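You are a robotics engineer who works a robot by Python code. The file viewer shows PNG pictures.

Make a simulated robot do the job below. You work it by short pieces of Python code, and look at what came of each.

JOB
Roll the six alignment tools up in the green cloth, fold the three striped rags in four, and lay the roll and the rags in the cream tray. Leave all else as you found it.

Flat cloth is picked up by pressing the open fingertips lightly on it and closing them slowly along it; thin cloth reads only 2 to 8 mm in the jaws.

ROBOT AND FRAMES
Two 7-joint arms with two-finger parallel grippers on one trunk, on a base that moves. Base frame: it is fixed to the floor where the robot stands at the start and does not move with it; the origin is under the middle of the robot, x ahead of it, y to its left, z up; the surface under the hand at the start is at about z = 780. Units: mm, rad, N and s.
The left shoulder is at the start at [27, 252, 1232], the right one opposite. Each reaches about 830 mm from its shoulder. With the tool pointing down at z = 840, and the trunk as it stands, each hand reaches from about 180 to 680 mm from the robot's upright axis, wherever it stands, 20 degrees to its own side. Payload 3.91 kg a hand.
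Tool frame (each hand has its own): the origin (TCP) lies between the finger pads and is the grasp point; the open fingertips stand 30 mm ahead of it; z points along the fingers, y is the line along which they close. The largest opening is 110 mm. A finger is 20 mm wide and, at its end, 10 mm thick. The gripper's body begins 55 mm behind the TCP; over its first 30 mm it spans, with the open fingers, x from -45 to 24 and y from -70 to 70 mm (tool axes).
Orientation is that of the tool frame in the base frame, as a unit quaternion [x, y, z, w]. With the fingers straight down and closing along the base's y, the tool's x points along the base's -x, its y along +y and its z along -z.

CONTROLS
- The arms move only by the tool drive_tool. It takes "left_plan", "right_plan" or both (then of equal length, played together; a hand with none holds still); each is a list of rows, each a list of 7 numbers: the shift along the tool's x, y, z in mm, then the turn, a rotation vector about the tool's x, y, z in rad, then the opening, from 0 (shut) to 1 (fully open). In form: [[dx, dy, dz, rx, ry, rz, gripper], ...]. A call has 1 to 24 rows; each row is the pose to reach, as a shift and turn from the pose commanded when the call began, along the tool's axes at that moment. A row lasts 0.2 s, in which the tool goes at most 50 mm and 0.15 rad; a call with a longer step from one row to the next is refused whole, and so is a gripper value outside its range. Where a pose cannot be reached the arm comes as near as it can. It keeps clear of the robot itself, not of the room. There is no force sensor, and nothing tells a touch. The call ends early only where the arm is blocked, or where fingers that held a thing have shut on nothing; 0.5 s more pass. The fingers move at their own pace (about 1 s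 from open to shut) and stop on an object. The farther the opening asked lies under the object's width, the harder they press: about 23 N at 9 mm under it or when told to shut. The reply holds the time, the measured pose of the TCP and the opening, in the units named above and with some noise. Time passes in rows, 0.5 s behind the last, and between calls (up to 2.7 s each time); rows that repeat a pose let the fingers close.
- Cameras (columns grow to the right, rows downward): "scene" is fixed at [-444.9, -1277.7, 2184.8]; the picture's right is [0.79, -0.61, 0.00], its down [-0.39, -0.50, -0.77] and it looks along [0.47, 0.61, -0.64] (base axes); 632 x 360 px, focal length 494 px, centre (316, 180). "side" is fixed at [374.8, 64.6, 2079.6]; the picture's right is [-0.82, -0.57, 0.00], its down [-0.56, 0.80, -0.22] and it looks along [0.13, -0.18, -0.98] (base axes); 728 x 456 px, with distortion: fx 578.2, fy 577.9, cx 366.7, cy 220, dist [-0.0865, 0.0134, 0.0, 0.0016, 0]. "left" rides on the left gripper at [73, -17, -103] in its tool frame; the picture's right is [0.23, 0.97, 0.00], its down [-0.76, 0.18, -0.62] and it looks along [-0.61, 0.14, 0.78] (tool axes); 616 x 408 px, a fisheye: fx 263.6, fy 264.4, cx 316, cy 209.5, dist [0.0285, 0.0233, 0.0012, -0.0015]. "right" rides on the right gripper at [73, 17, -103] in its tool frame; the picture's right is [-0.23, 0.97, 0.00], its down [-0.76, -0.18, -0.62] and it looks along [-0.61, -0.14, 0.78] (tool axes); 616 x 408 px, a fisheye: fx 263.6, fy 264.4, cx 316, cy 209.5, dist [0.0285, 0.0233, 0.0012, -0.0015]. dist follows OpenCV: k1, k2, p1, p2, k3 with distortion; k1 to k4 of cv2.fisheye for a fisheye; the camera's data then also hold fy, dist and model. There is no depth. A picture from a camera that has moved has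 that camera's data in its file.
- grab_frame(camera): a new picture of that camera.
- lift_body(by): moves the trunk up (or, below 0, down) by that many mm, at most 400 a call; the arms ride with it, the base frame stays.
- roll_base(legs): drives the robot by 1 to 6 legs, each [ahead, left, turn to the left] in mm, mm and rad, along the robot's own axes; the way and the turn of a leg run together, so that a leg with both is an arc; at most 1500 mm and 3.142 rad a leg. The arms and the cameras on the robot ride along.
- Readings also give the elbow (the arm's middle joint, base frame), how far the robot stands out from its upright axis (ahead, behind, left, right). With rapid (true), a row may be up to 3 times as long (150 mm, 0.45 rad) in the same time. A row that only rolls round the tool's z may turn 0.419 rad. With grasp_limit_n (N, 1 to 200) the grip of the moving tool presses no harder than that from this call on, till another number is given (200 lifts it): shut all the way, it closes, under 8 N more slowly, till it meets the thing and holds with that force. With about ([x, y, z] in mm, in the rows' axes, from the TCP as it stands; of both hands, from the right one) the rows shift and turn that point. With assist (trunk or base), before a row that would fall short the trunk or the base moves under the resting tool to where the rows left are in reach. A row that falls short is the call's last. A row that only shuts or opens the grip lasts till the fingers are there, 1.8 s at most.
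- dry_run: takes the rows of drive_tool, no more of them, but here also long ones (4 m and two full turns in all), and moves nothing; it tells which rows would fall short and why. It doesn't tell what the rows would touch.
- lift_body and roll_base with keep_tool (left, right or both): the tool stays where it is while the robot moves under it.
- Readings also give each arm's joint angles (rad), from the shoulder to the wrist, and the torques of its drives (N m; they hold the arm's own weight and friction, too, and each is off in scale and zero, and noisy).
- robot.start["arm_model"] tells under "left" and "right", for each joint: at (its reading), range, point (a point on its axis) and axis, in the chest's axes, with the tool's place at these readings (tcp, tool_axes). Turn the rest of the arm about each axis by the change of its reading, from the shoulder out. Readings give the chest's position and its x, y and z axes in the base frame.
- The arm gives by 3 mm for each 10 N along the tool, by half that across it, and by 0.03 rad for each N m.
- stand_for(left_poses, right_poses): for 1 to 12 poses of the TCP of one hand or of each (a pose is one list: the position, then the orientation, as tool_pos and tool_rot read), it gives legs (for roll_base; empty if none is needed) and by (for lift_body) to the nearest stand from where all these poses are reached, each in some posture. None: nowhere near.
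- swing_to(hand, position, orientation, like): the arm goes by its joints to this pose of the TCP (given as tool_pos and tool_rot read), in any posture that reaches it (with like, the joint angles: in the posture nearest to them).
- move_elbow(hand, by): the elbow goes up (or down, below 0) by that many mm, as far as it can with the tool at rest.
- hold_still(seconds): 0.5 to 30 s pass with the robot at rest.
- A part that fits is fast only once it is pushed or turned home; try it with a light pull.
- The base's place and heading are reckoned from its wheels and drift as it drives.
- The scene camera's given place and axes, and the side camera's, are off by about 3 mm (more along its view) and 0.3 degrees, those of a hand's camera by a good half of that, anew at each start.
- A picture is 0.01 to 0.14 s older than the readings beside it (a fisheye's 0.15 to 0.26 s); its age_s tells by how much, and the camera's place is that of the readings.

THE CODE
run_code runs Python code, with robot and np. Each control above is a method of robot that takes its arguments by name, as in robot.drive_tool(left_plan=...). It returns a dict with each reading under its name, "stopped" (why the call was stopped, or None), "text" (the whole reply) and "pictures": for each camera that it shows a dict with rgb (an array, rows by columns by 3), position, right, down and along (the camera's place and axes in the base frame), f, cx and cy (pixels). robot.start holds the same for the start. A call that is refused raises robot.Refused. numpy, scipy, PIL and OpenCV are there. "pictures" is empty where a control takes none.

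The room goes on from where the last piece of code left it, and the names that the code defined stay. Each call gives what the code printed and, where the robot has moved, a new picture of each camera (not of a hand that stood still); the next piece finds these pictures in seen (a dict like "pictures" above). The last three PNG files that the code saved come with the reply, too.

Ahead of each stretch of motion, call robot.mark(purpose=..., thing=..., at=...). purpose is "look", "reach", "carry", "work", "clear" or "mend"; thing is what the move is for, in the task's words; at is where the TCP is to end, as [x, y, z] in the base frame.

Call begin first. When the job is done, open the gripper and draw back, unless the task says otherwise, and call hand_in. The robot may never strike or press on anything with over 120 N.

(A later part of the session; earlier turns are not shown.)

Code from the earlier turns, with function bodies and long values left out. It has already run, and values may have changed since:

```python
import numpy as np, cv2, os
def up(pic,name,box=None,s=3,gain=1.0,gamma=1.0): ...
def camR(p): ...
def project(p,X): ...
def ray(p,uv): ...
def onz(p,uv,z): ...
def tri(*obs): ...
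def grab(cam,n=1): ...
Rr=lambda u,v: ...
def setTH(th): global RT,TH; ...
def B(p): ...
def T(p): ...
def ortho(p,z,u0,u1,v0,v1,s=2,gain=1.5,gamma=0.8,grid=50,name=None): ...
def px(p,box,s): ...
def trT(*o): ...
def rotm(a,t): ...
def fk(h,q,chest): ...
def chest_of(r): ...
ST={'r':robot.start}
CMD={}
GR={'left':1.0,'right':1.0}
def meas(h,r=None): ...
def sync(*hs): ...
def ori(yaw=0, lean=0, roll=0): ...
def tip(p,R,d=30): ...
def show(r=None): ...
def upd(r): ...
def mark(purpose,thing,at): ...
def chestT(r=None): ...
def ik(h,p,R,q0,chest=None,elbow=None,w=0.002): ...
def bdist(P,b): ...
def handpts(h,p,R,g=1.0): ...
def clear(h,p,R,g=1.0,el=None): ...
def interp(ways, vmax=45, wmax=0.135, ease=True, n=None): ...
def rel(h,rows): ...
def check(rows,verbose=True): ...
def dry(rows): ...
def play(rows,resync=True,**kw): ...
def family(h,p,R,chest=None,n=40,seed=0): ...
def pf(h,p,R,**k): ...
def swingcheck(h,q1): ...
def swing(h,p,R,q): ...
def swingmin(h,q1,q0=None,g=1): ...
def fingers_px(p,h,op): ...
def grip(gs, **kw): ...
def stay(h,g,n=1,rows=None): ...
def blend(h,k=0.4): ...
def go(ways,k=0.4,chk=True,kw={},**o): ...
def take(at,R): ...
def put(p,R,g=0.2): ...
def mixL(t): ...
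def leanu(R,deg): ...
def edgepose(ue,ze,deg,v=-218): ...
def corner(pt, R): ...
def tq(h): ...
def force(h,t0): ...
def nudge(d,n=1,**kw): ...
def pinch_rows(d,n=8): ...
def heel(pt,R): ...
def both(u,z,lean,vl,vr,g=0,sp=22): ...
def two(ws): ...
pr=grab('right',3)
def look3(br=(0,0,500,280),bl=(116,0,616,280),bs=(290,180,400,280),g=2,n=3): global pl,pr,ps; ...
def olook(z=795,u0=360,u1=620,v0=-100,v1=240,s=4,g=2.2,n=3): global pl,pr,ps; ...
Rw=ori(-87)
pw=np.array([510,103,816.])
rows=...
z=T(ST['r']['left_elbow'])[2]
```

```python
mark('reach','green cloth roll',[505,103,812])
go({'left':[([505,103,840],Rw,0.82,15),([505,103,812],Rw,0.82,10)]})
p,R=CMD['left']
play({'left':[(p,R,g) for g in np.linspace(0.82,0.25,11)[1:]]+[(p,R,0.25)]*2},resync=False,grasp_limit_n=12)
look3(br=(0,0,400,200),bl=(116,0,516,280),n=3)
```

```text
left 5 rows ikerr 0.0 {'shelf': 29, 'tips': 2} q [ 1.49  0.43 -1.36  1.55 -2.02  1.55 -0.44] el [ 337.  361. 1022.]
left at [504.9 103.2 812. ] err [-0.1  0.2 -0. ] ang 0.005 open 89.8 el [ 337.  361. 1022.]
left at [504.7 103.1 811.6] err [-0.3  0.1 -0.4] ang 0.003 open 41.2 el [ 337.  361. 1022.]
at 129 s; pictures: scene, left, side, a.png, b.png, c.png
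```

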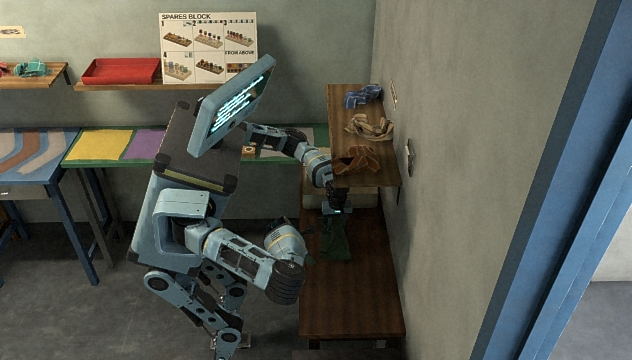

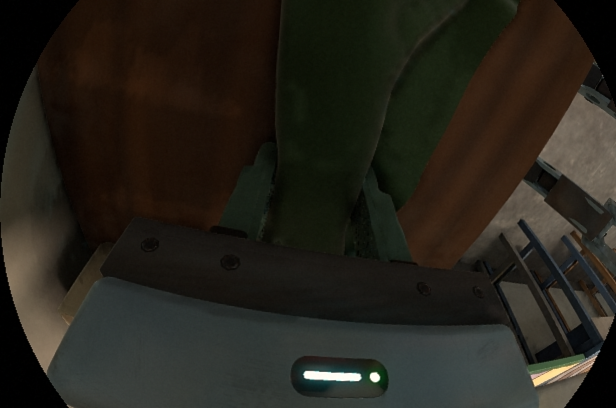

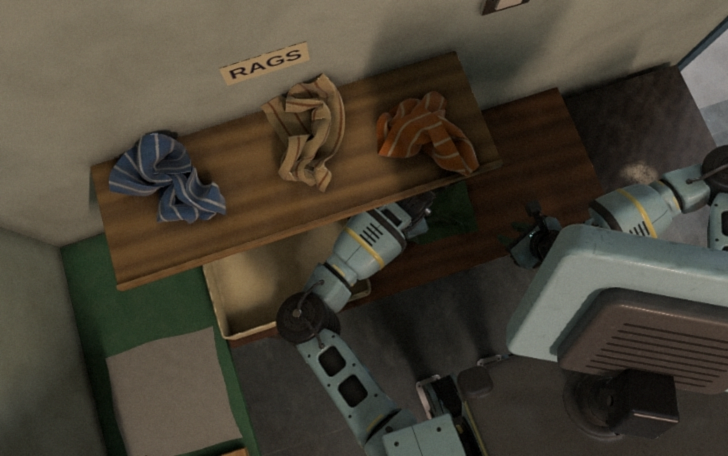

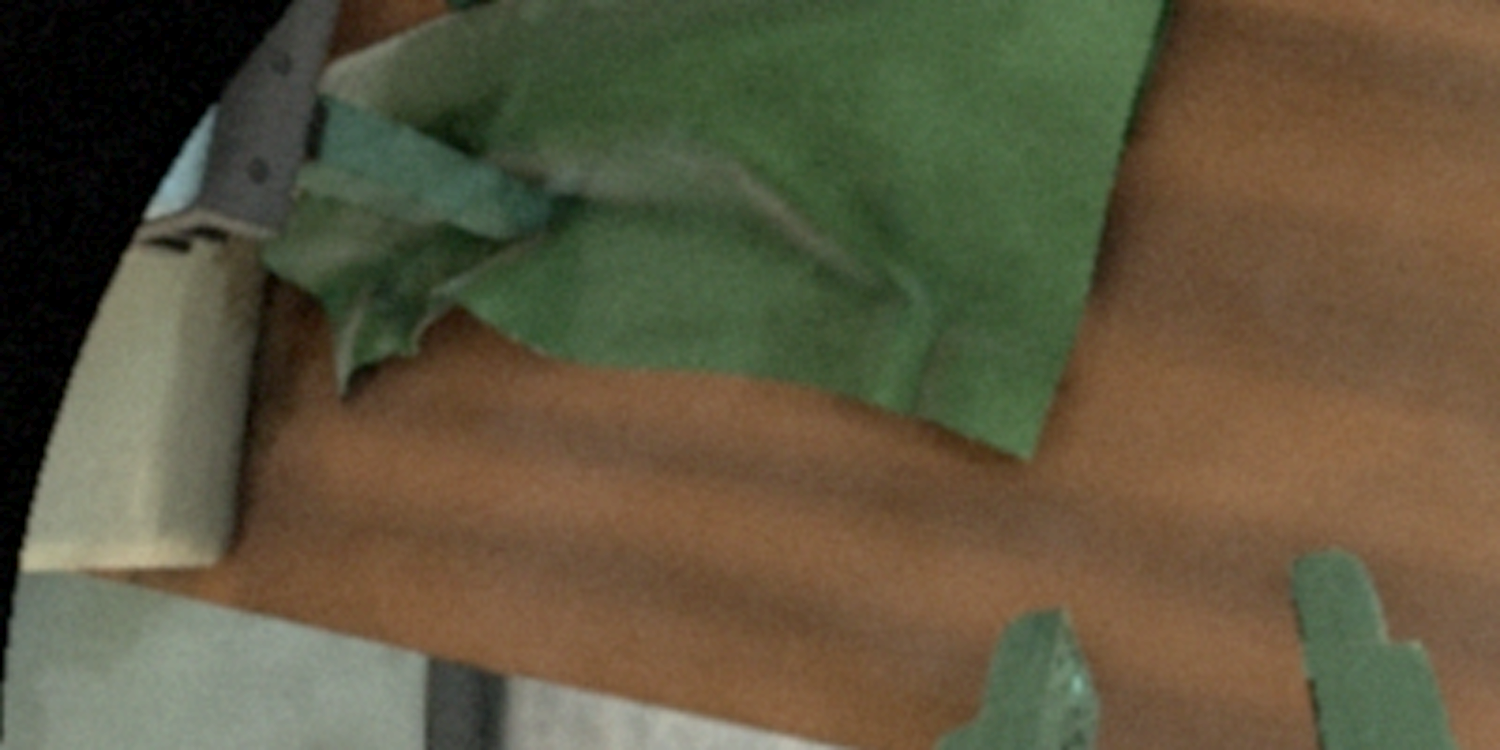

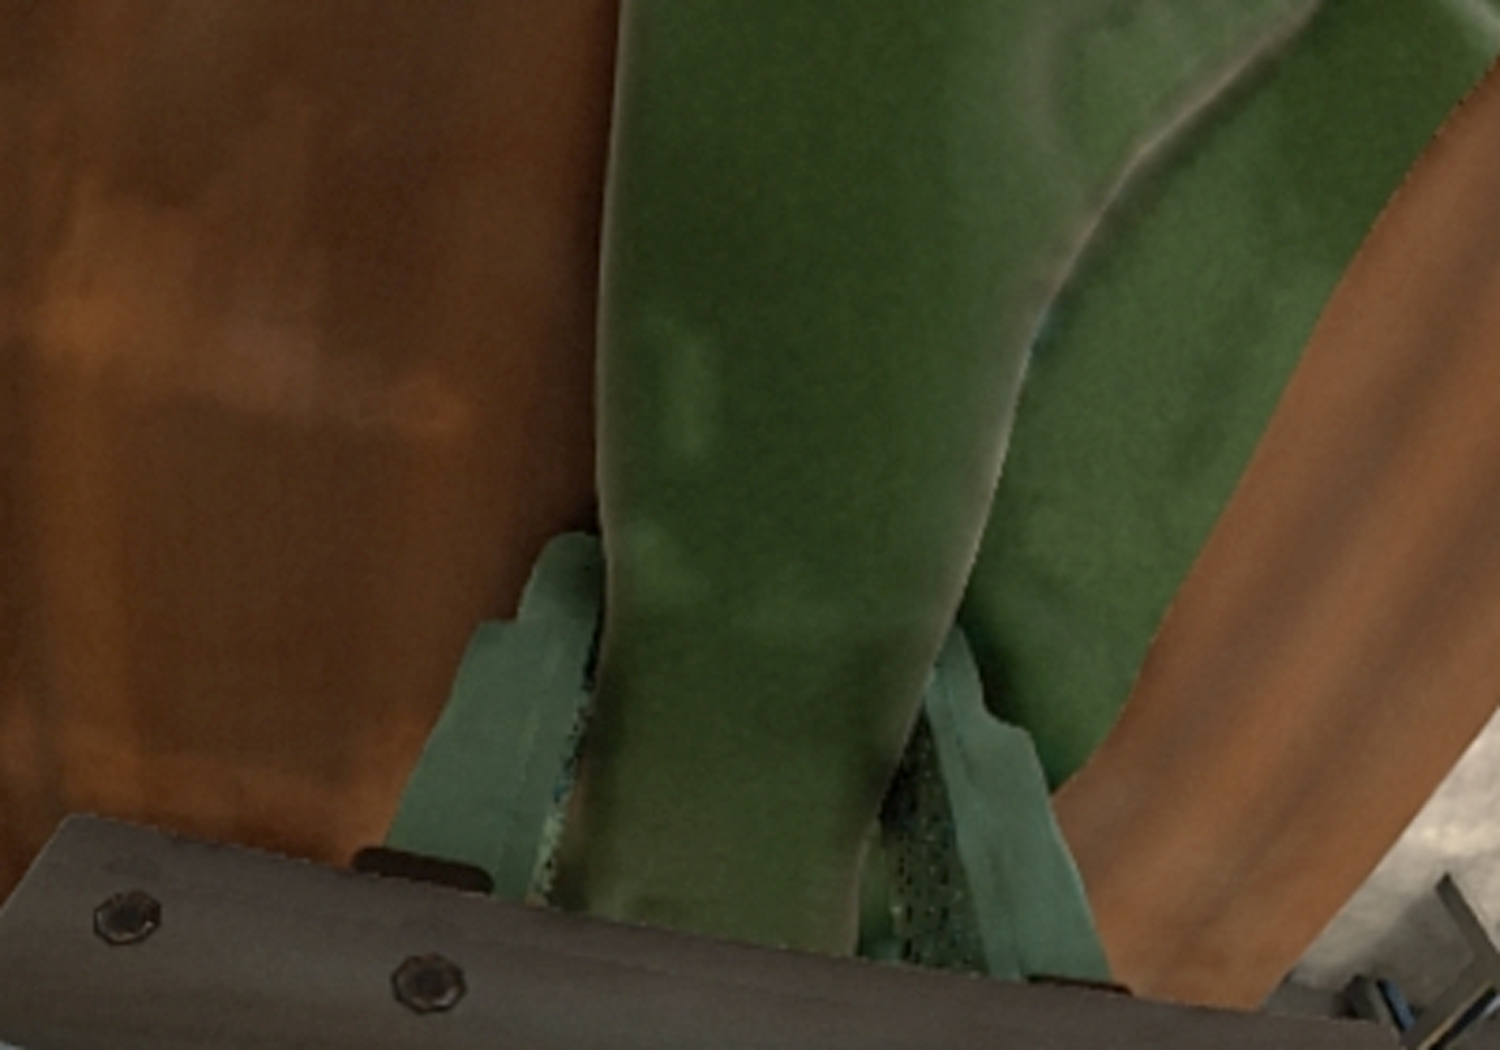

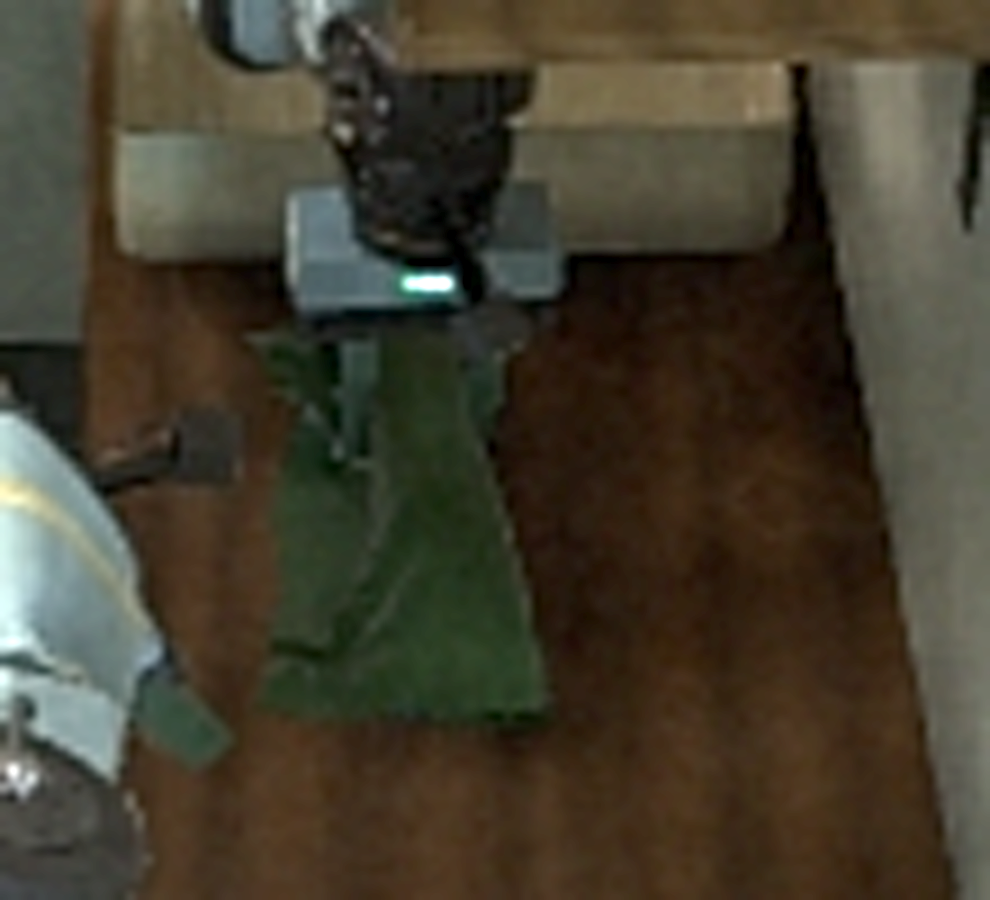

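```python
def rollpose(c,deg,yaw=-90):
    R=leanu(ori(yaw),deg); return np.array(c,float)-12*R[:,2],R       # c: centre of the roll
mark('carry','green cloth roll',rollpose([490,105,875],35)[0])
go({'left':[rollpose([503,103,822],6,-88)+(0.25,12),rollpose([490,105,875],35)+(0.25,22)]})
look3(br=(0,0,400,200),bl=(116,0,516,280),n=3)
```

```text
left 7 rows ikerr 0.0 {'shelf': 31, 'tips': 7} q [ 1.5   0.58 -1.45  2.1  -2.6   1.57 -0.11] el [ 320.  409. 1033.]
STOPPED: stopped in row 6 (left hand): the held thing left the tool; the commanded pose is now the measured one
Traceback (most recent call last):
  File "code55", line 5, in <module>
    go({'left':[rollpose([503,103,822],6,-88)+(0.25,12),rollpose([490,105,875],35)+(0.25,22)]})
    ~~^^^^^^^^^^^^^^^^^^^^^^^^^^^^^^^^^^^^^^^^^^^^^^^^^^^^^^^^^^^^^^^^^^^^^^^^^^^^^^^^^^^^^^^^^
  File "code23", line 10, in go
    r=play(rows,resync=False,**kw)
  File "code6", line 115, in play
    sync(*rows); raise RuntimeError('stopped: '+r['text'][:600])
                 ^^^^^^^^^^^^^^^^^^^^^^^^^^^^^^^^^^^^^^^^^^^^^^^
RuntimeError: stopped: time_s: 131.4
left_tool_pos: [456.0, -210.3, 867.1]
left_tool_rot: [-0.443, 0.874, -0.179, 0.089]
left_opening: 27.8
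left_joint angles: [1.517, 0.548, -1.414, 1.951, -2.367, 1.543, -0.206]
left_joint torques: [14.99, 1.3, 7.32, 3.1, -0.37, -0.27, 0.1]
left_elbow: [499.9, 125.0, 1036.0]
right_tool_pos: [250.2, -317.5, 861.8]
right_tool_rot: [0.962, -0.125, 0.241, 0.031]
right_opening: 32.7
right_joint angles: [1.873, 0.646, -1.977, 2.328, -2.485, 1.236, 1.527]
right_joint torques: [13.92, 0.11, 6.37, 1.86, -0.79, 0.11, 0.01]
right_elbow: [9.0, -544.8, 1122.9]
left joints allow a turn about the
at 131 s; pictures: scene, left, side
```

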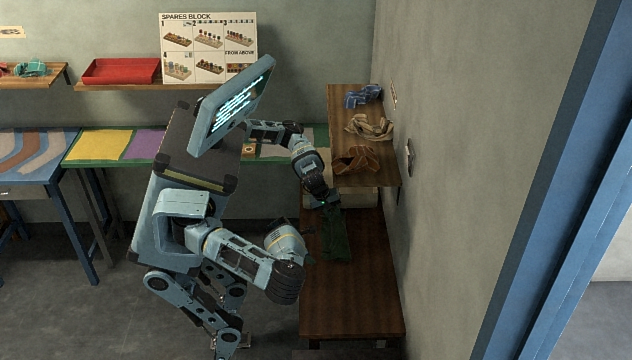

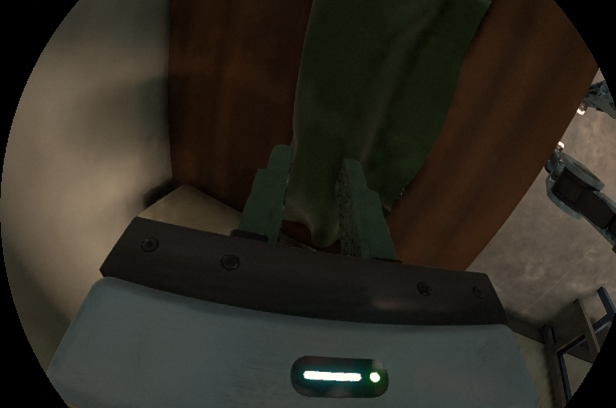

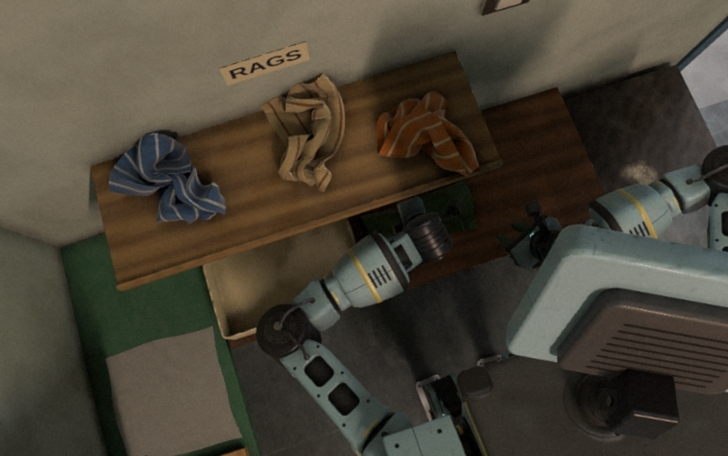

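```python
print(ST['r']['text']); show()
olook(z=795)
```

```text
time_s: 131.4
left_tool_pos: [456.0, -210.3, 867.1]
left_tool_rot: [-0.443, 0.874, -0.179, 0.089]
left_opening: 27.8
left_joint angles: [1.517, 0.548, -1.414, 1.951, -2.367, 1.543, -0.206]
left_joint torques: [14.99, 1.3, 7.32, 3.1, -0.37, -0.27, 0.1]
left_elbow: [499.9, 125.0, 1036.0]
right_tool_pos: [250.2, -317.5, 861.8]
right_tool_rot: [0.962, -0.125, 0.241, 0.031]
right_opening: 32.7
right_joint angles: [1.873, 0.646, -1.977, 2.328, -2.485, 1.236, 1.527]
right_joint torques: [13.92, 0.11, 6.37, 1.86, -0.79, 0.11, 0.01]
right_elbow: [9.0, -544.8, 1122.9]
left joints allow a turn about the tool's z of: [3.316, -3.665]
trunk travel left (down, up): [-428.0, 87.0]
robot x, y, heading: [-1.0, 2.4, -0.645]
stands out: [530.0, 280.0, 470.0, 500.0]
chest position: [30.3, -22.6, 1174.9]
chest axes: [[0.732, -0.5496, -0.4026], [0.6005, 0.7996, 0.0001], [0.3219, -0.2418, 0.9154]]
stopped in row 6 (left hand): the held thing left the tool; the commanded pose is now the measured one
left tcp [491.3 103.6 867.1] z [ 0.39 -0.   -0.92] x [ 0.01 -1.    0.  ] open 27.8 elbow [ 326.  399. 1036.] q [ 1.52  0.55 -1.41  1.95 -2.37  1.54 -0.21]
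right tcp [ 390.3 -105.2  861.8] z [ 0.44  0.18 -0.88] x [0.82 0.33 0.47] open 32.7 elbow [ 333. -432. 1123.] q [ 1.87  0.65 -1.98  2.33 -2.48  1.24  1.53]
t 131.4 stopped stopped in row 6 (left hand): the held thing left the tool; the commanded pose is now the measured one chest [  38.   -0. 1175.]
at 131 s; pictures: a.png, b.png, c.png
```

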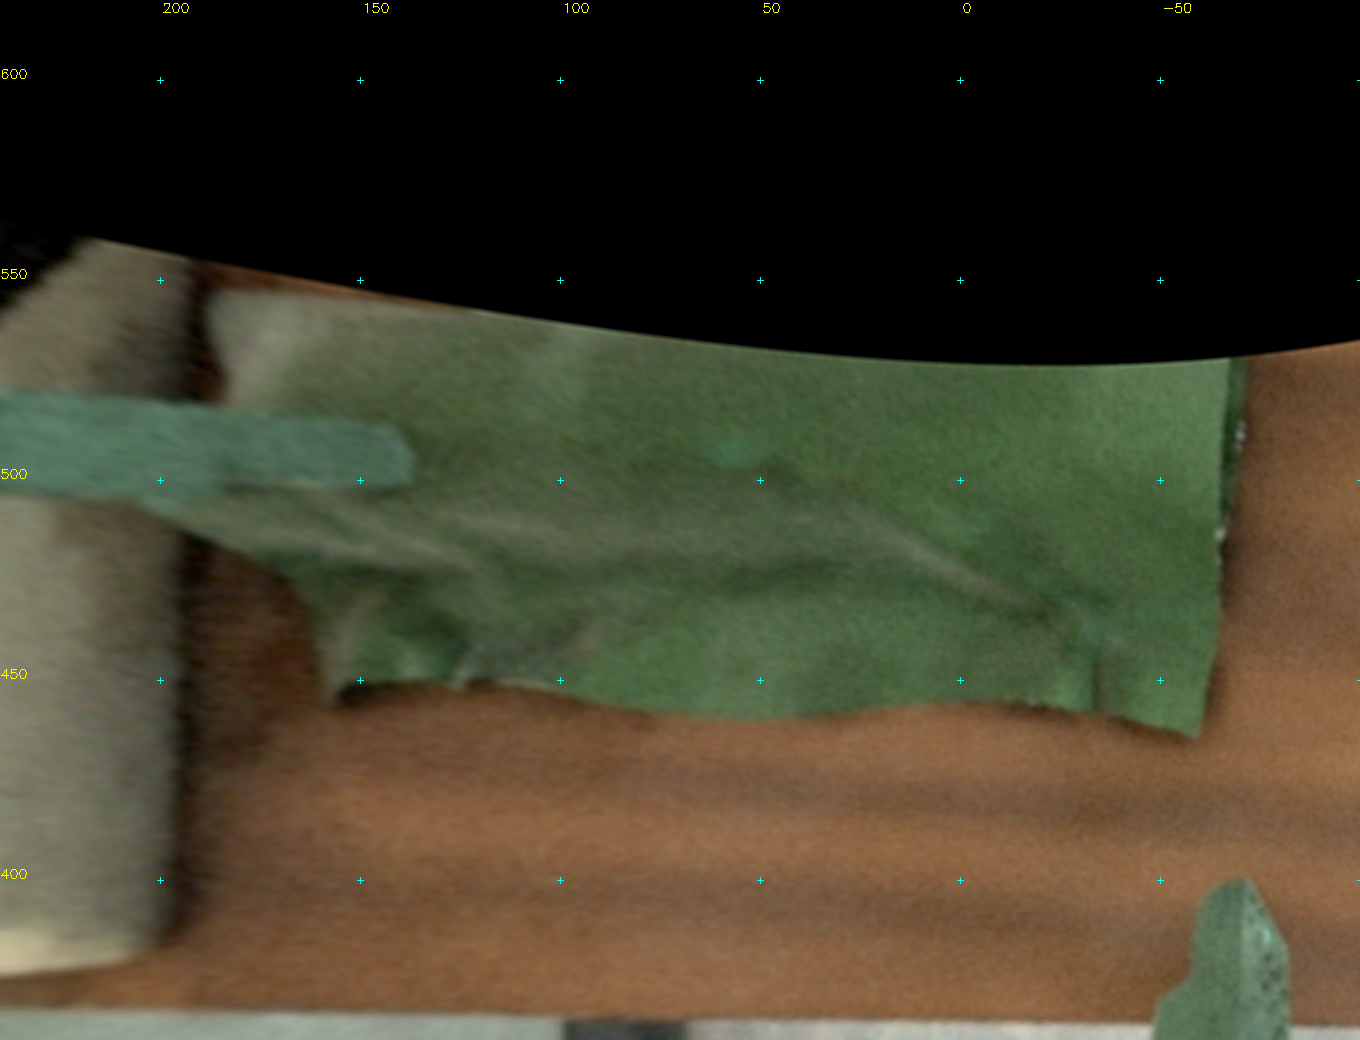

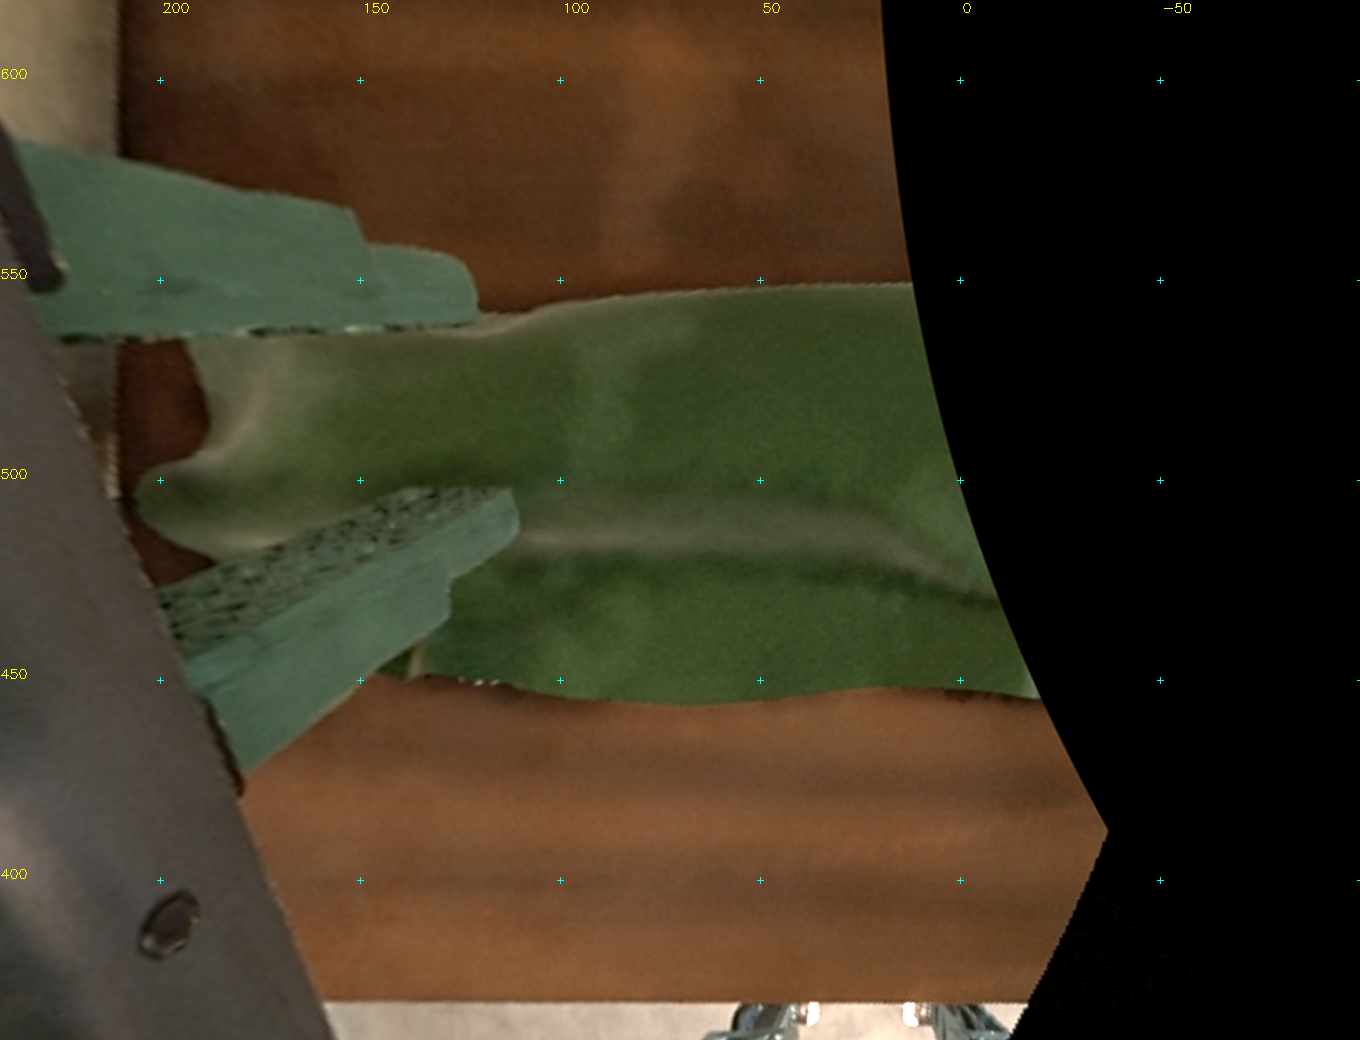

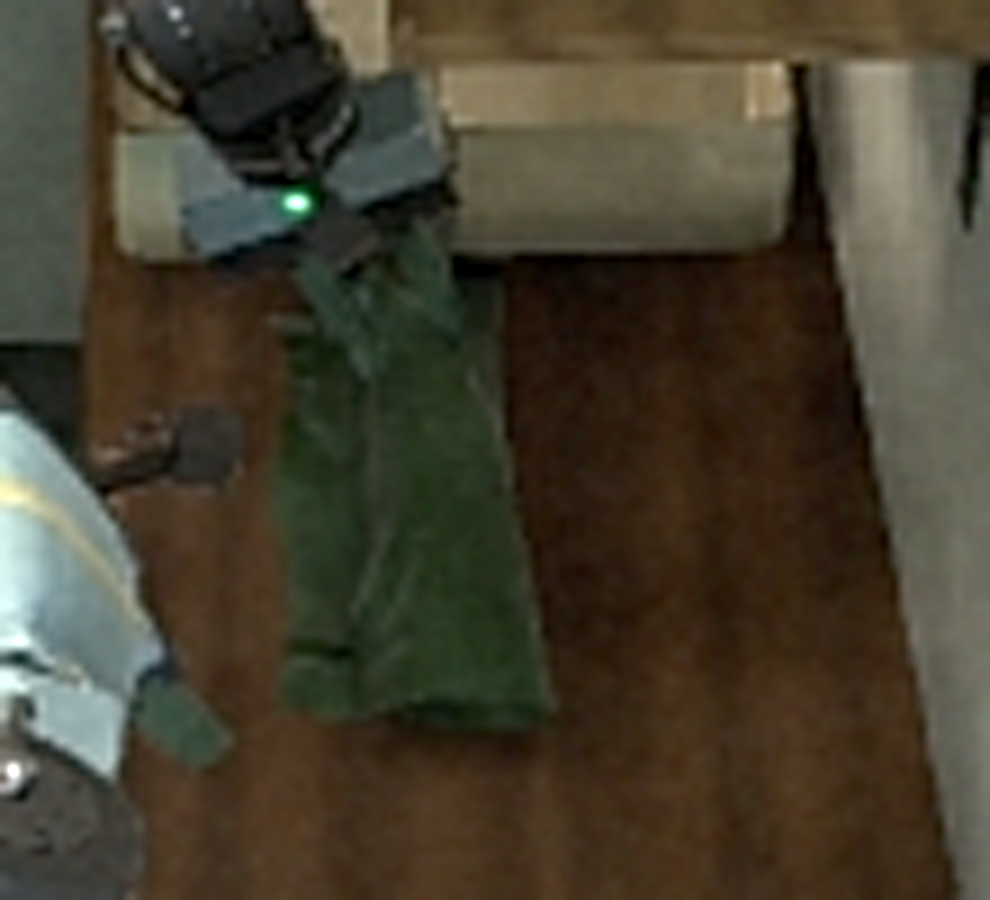

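```python
GR['left']=0.25; Rw=ori(-90)
mark('mend','green cloth roll',[511,102,811])
go({'left':[([510,102,848],Rw,0.76,15),([511,102,811],Rw,0.76,10)]})
p,R=CMD['left']
play({'left':[(p,R,g) for g in np.linspace(0.76,0.0,9)[1:]]+[(p,R,0.0)]},resync=False,grasp_limit_n=15)
r=play({'left':[(p+[0,0,dz],R,0) for dz in (1.5,3,5,7,9,11,13,16,19,22,25)]},resync=False)
look3(br=(0,0,400,200),bl=(116,0,516,280),n=3)
```

```text
left 9 rows ikerr 0.0 {'shelf': 14, 'tips': 1} q [ 1.49  0.41 -1.36  1.52 -2.02  1.54 -0.5 ] el [ 339.  358. 1022.]
left at [510.5 102.  810.5] err [-0.5 -0.  -0.5] ang 0.003 open 82.7 el [ 340.  358. 1024.]
left at [511.5 101.7 811.7] err [ 0.7 -0.3  0.9] ang 0.002 open 28.1 el [ 340.  358. 1024.]
left at [511.7 101.8 836.1] err [ 0.8 -0.2  0.3] ang 0.001 open 16.8 el [ 344.  361. 1035.]
at 145 s; pictures: scene, left, side, a.png, b.png, c.png
```

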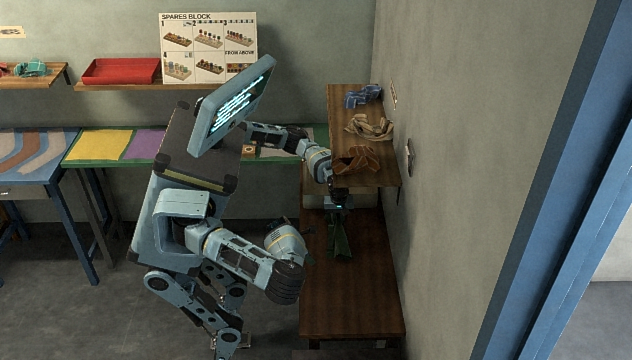

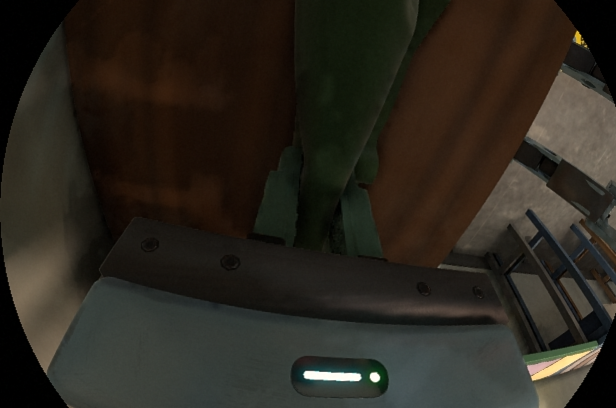

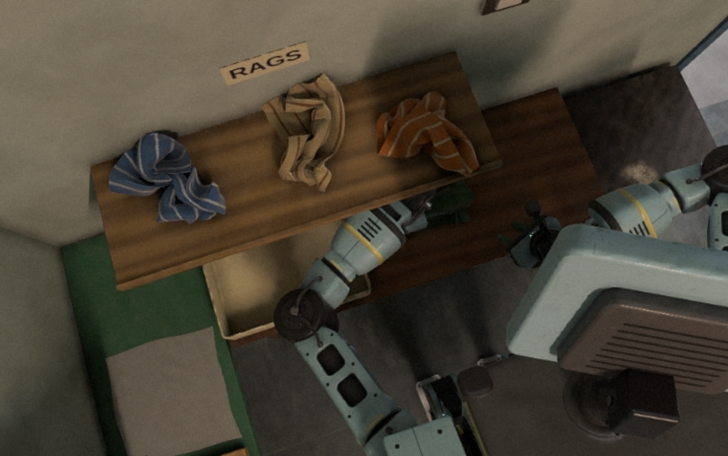

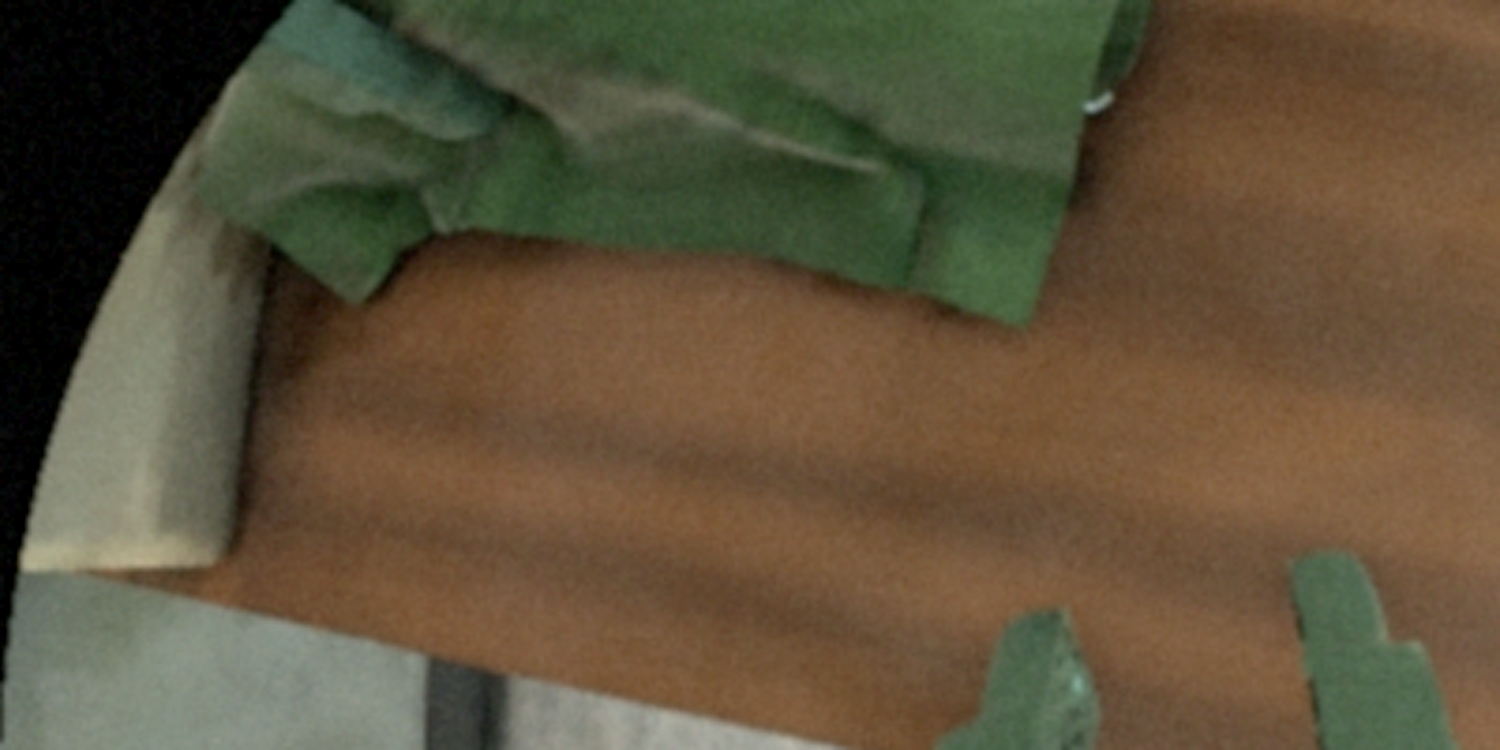

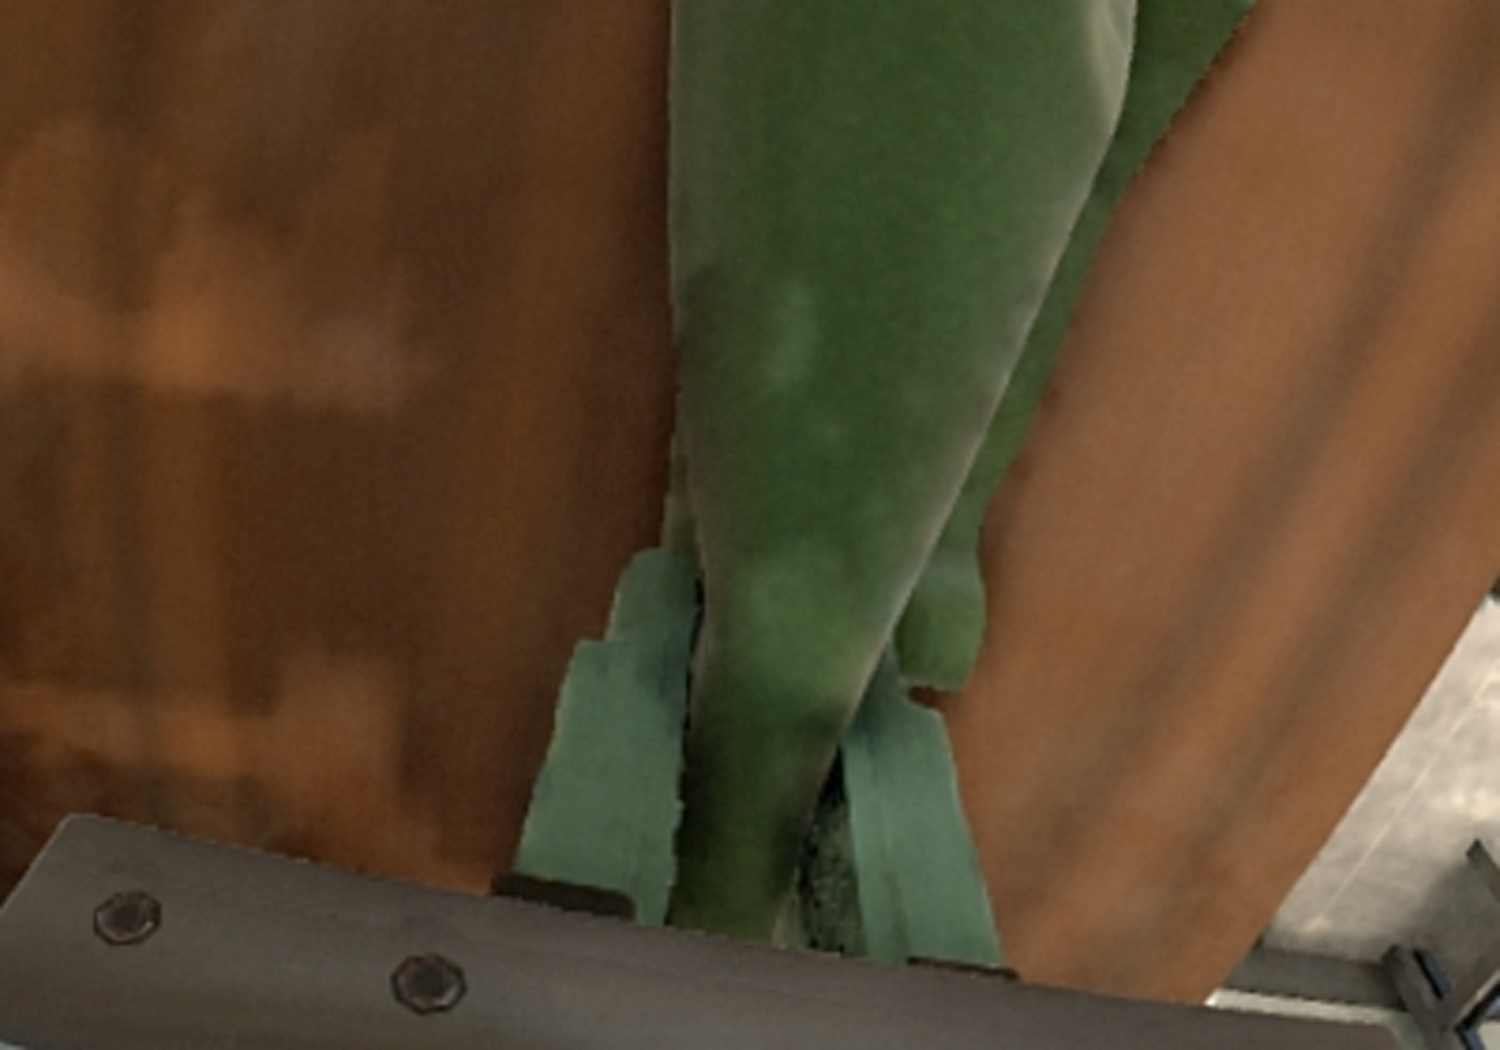

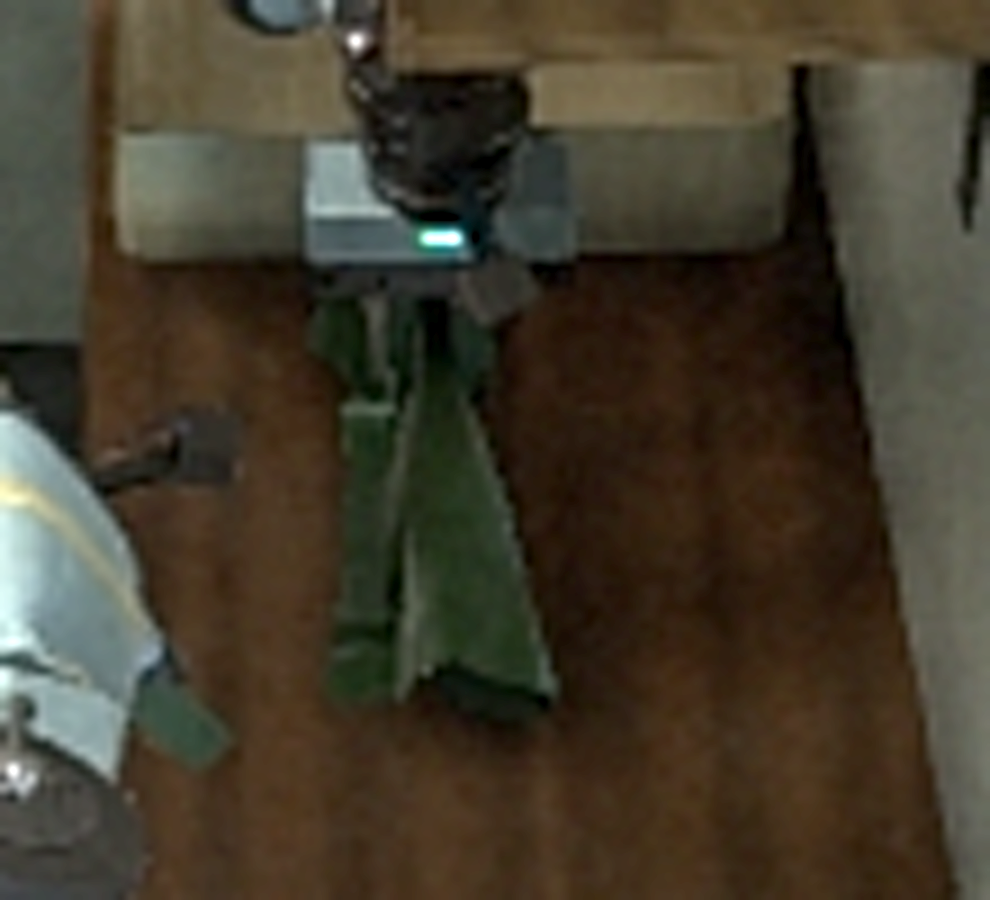

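```python
p,R=CMD['left']
mark('carry','green cloth roll',[500,102,862])
go({'left':[([508,102,850],leanu(R,3),0,4),([500,102,864],leanu(R,12),0,5)]})
look3(br=(0,0,400,200),bl=(116,0,516,280),bs=(310,200,370,275),n=4)
```

```text
left 8 rows ikerr 0.0 {'shelf': 13, 'tips': 28} q [ 1.54  0.5  -1.37  1.8  -2.15  1.57 -0.33] el [ 337.  385. 1041.]
left at [500.5 102.5 864.7] err [0.5 0.5 0.7] ang 0.004 open 16.7 el [ 337.  385. 1042.]
at 148 s; pictures: scene, left, side, a.png, b.png, c.png
```

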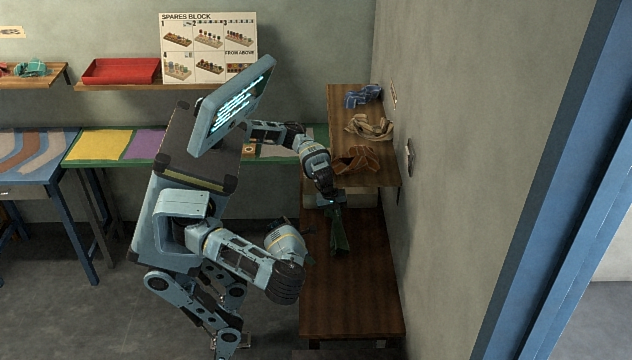

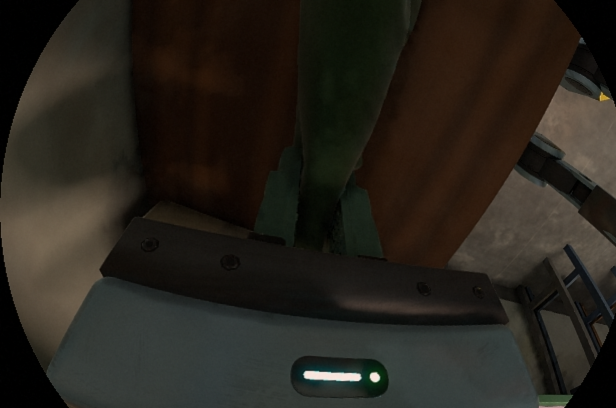

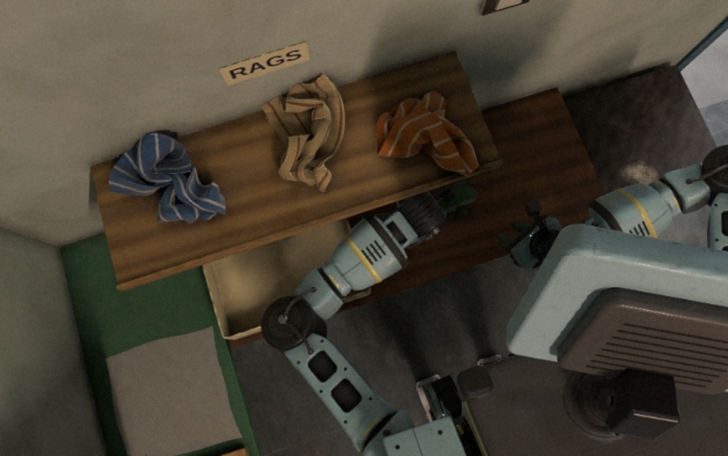

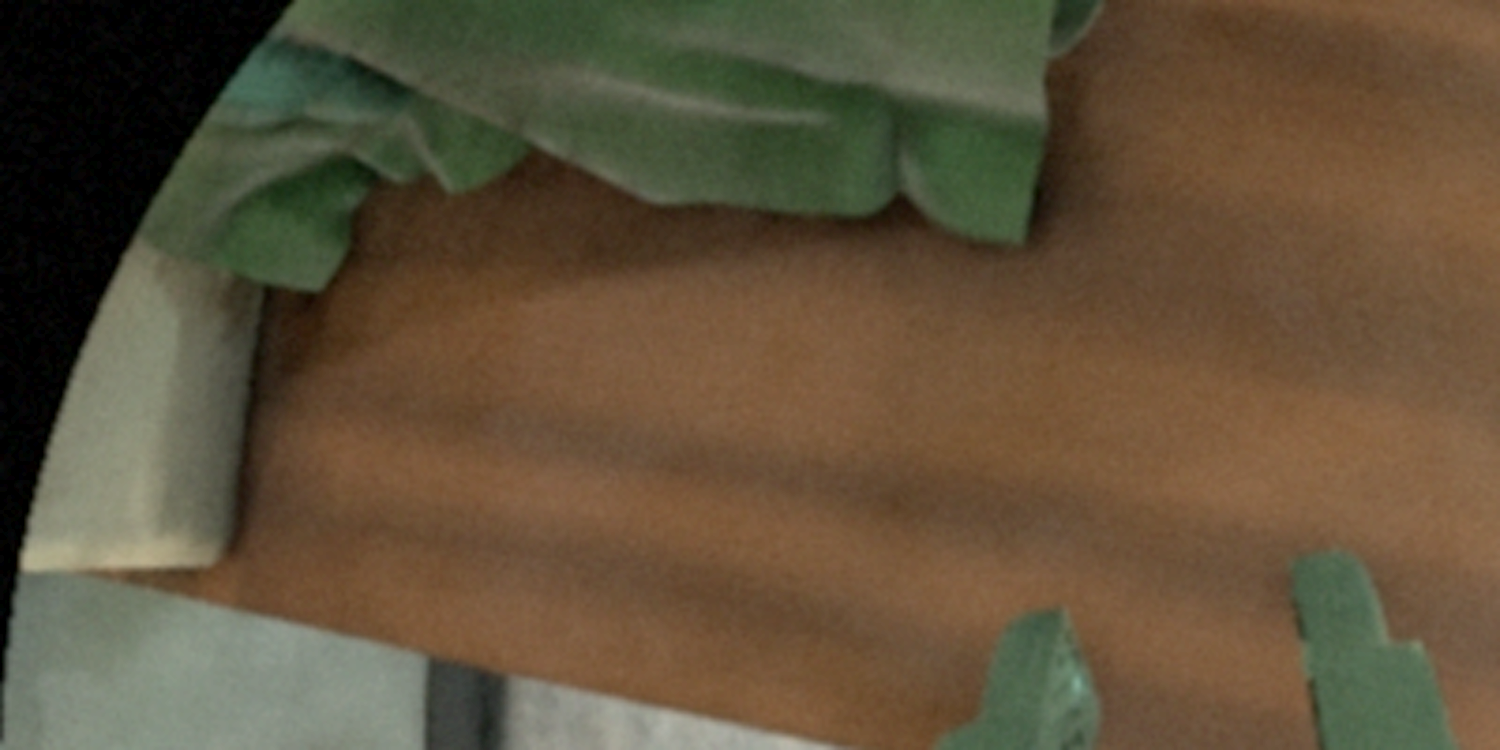

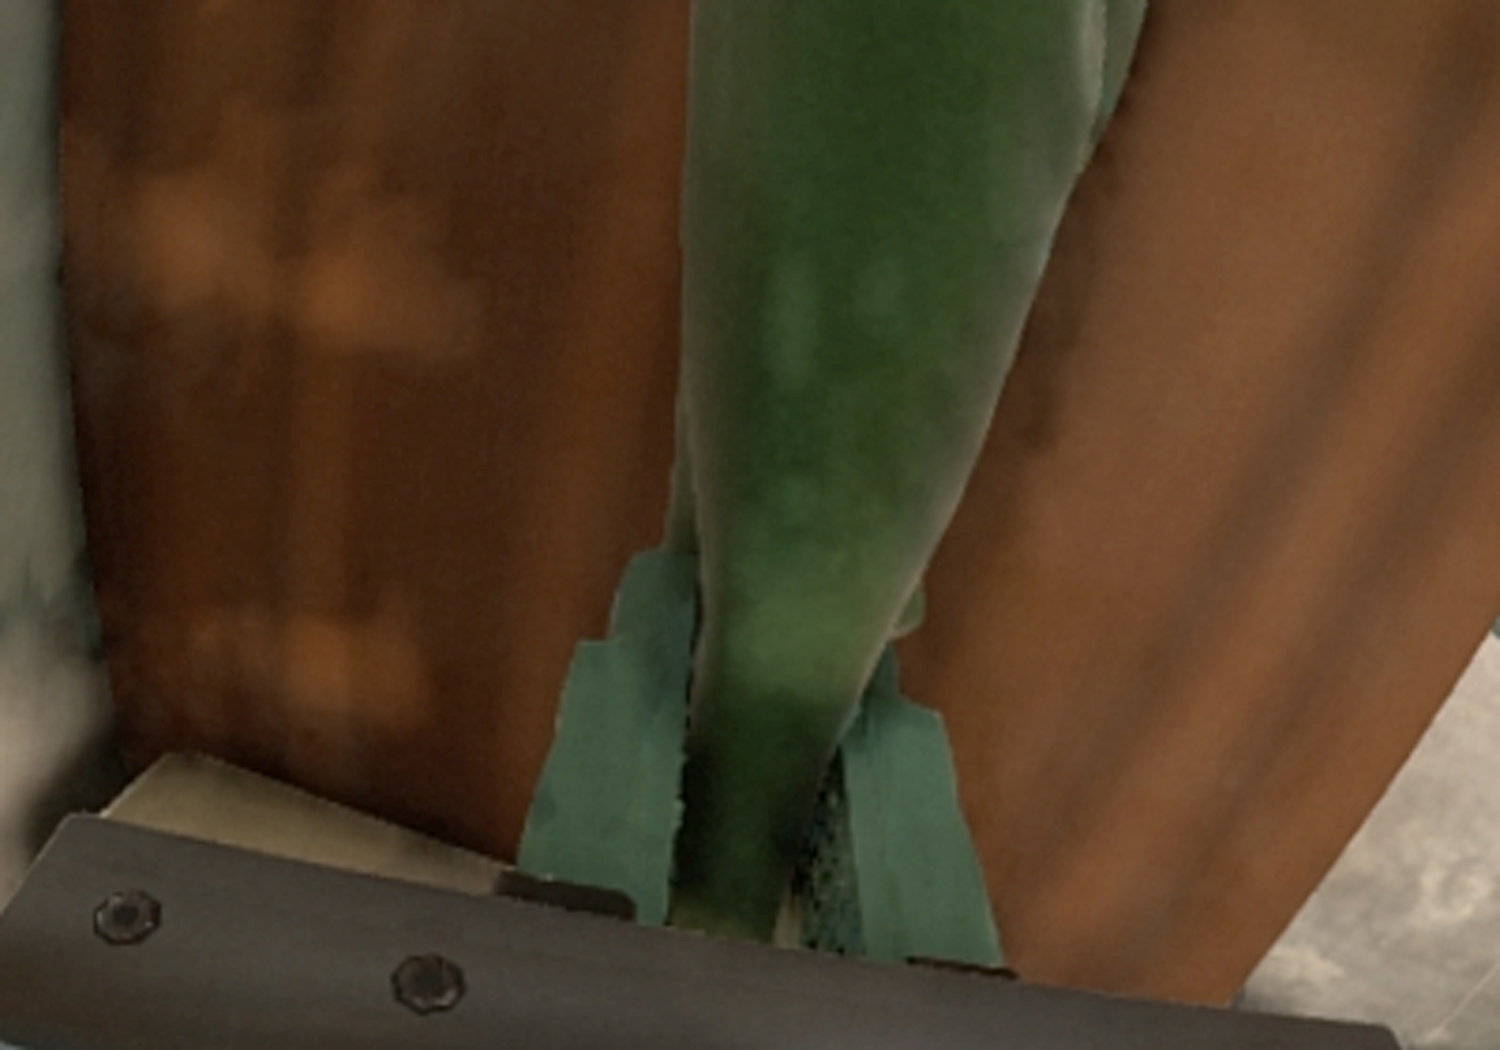

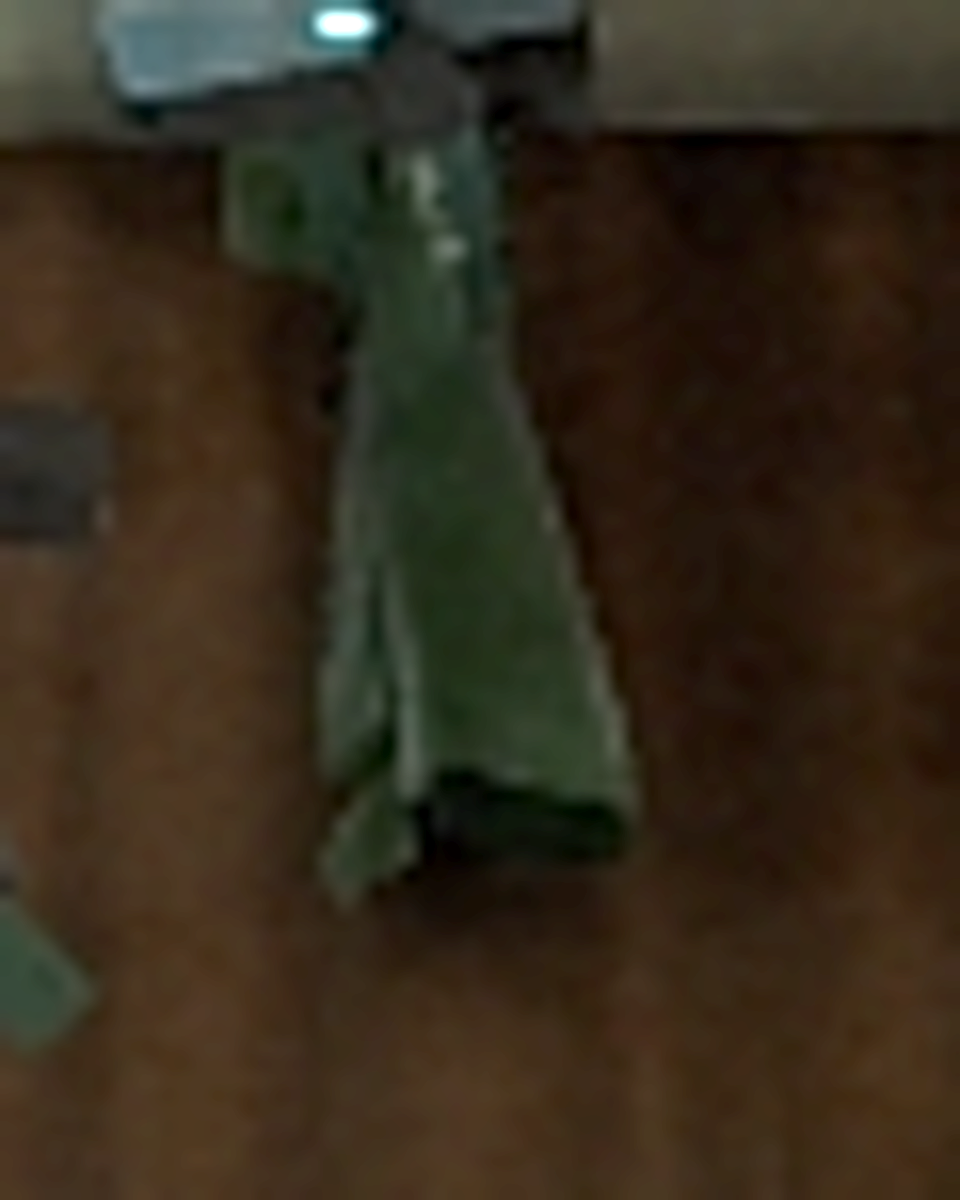

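```python
Rq=px(pr,(0,0),3.75); Cq=px(ps,(310,200),16)
print('tail right corner',trT(Rq(1025,242),Cq(345,905)))
print('top right near',trT(Rq(1048,120),Cq(415,790)))
print('bottom right',trT(Rq(1055,55),Cq(470,850)))
print('tail left corner',trT(Rq(322,290),Cq(235,250)))
pd=grab('side',4); up(pd,'a.png',box=(190,150,500,350),s=5,gain=2,gamma=0.8)
for q in [(204,265),(228,338),(370,293),(349,219)]: print(q,T(onz(pd,q,857)).round())
```

```text
tail right corner (array([479.2, -44.9, 786.3]), [[-1.6, -4.5], [-0.8, 0.6]])
top right near (array([490.9, -56.2, 831.9]), [[-6.3, -11.9], [-1.7, 1.7]])
bottom right (array([508.7, -51.6, 812.1]), [[-2.1, -3.3], [-0.5, 0.6]])
tail left corner (array([464.2, 183.1, 782.9]), [[-0.8, 0.8], [0.3, 0.2]])
(204, 265) [541. 552. 857.]
(228, 338) [377. 544. 857.]
(370, 293) [374. 232. 857.]
(349, 219) [540. 224. 857.]
at 148 s; pictures: a.png
```

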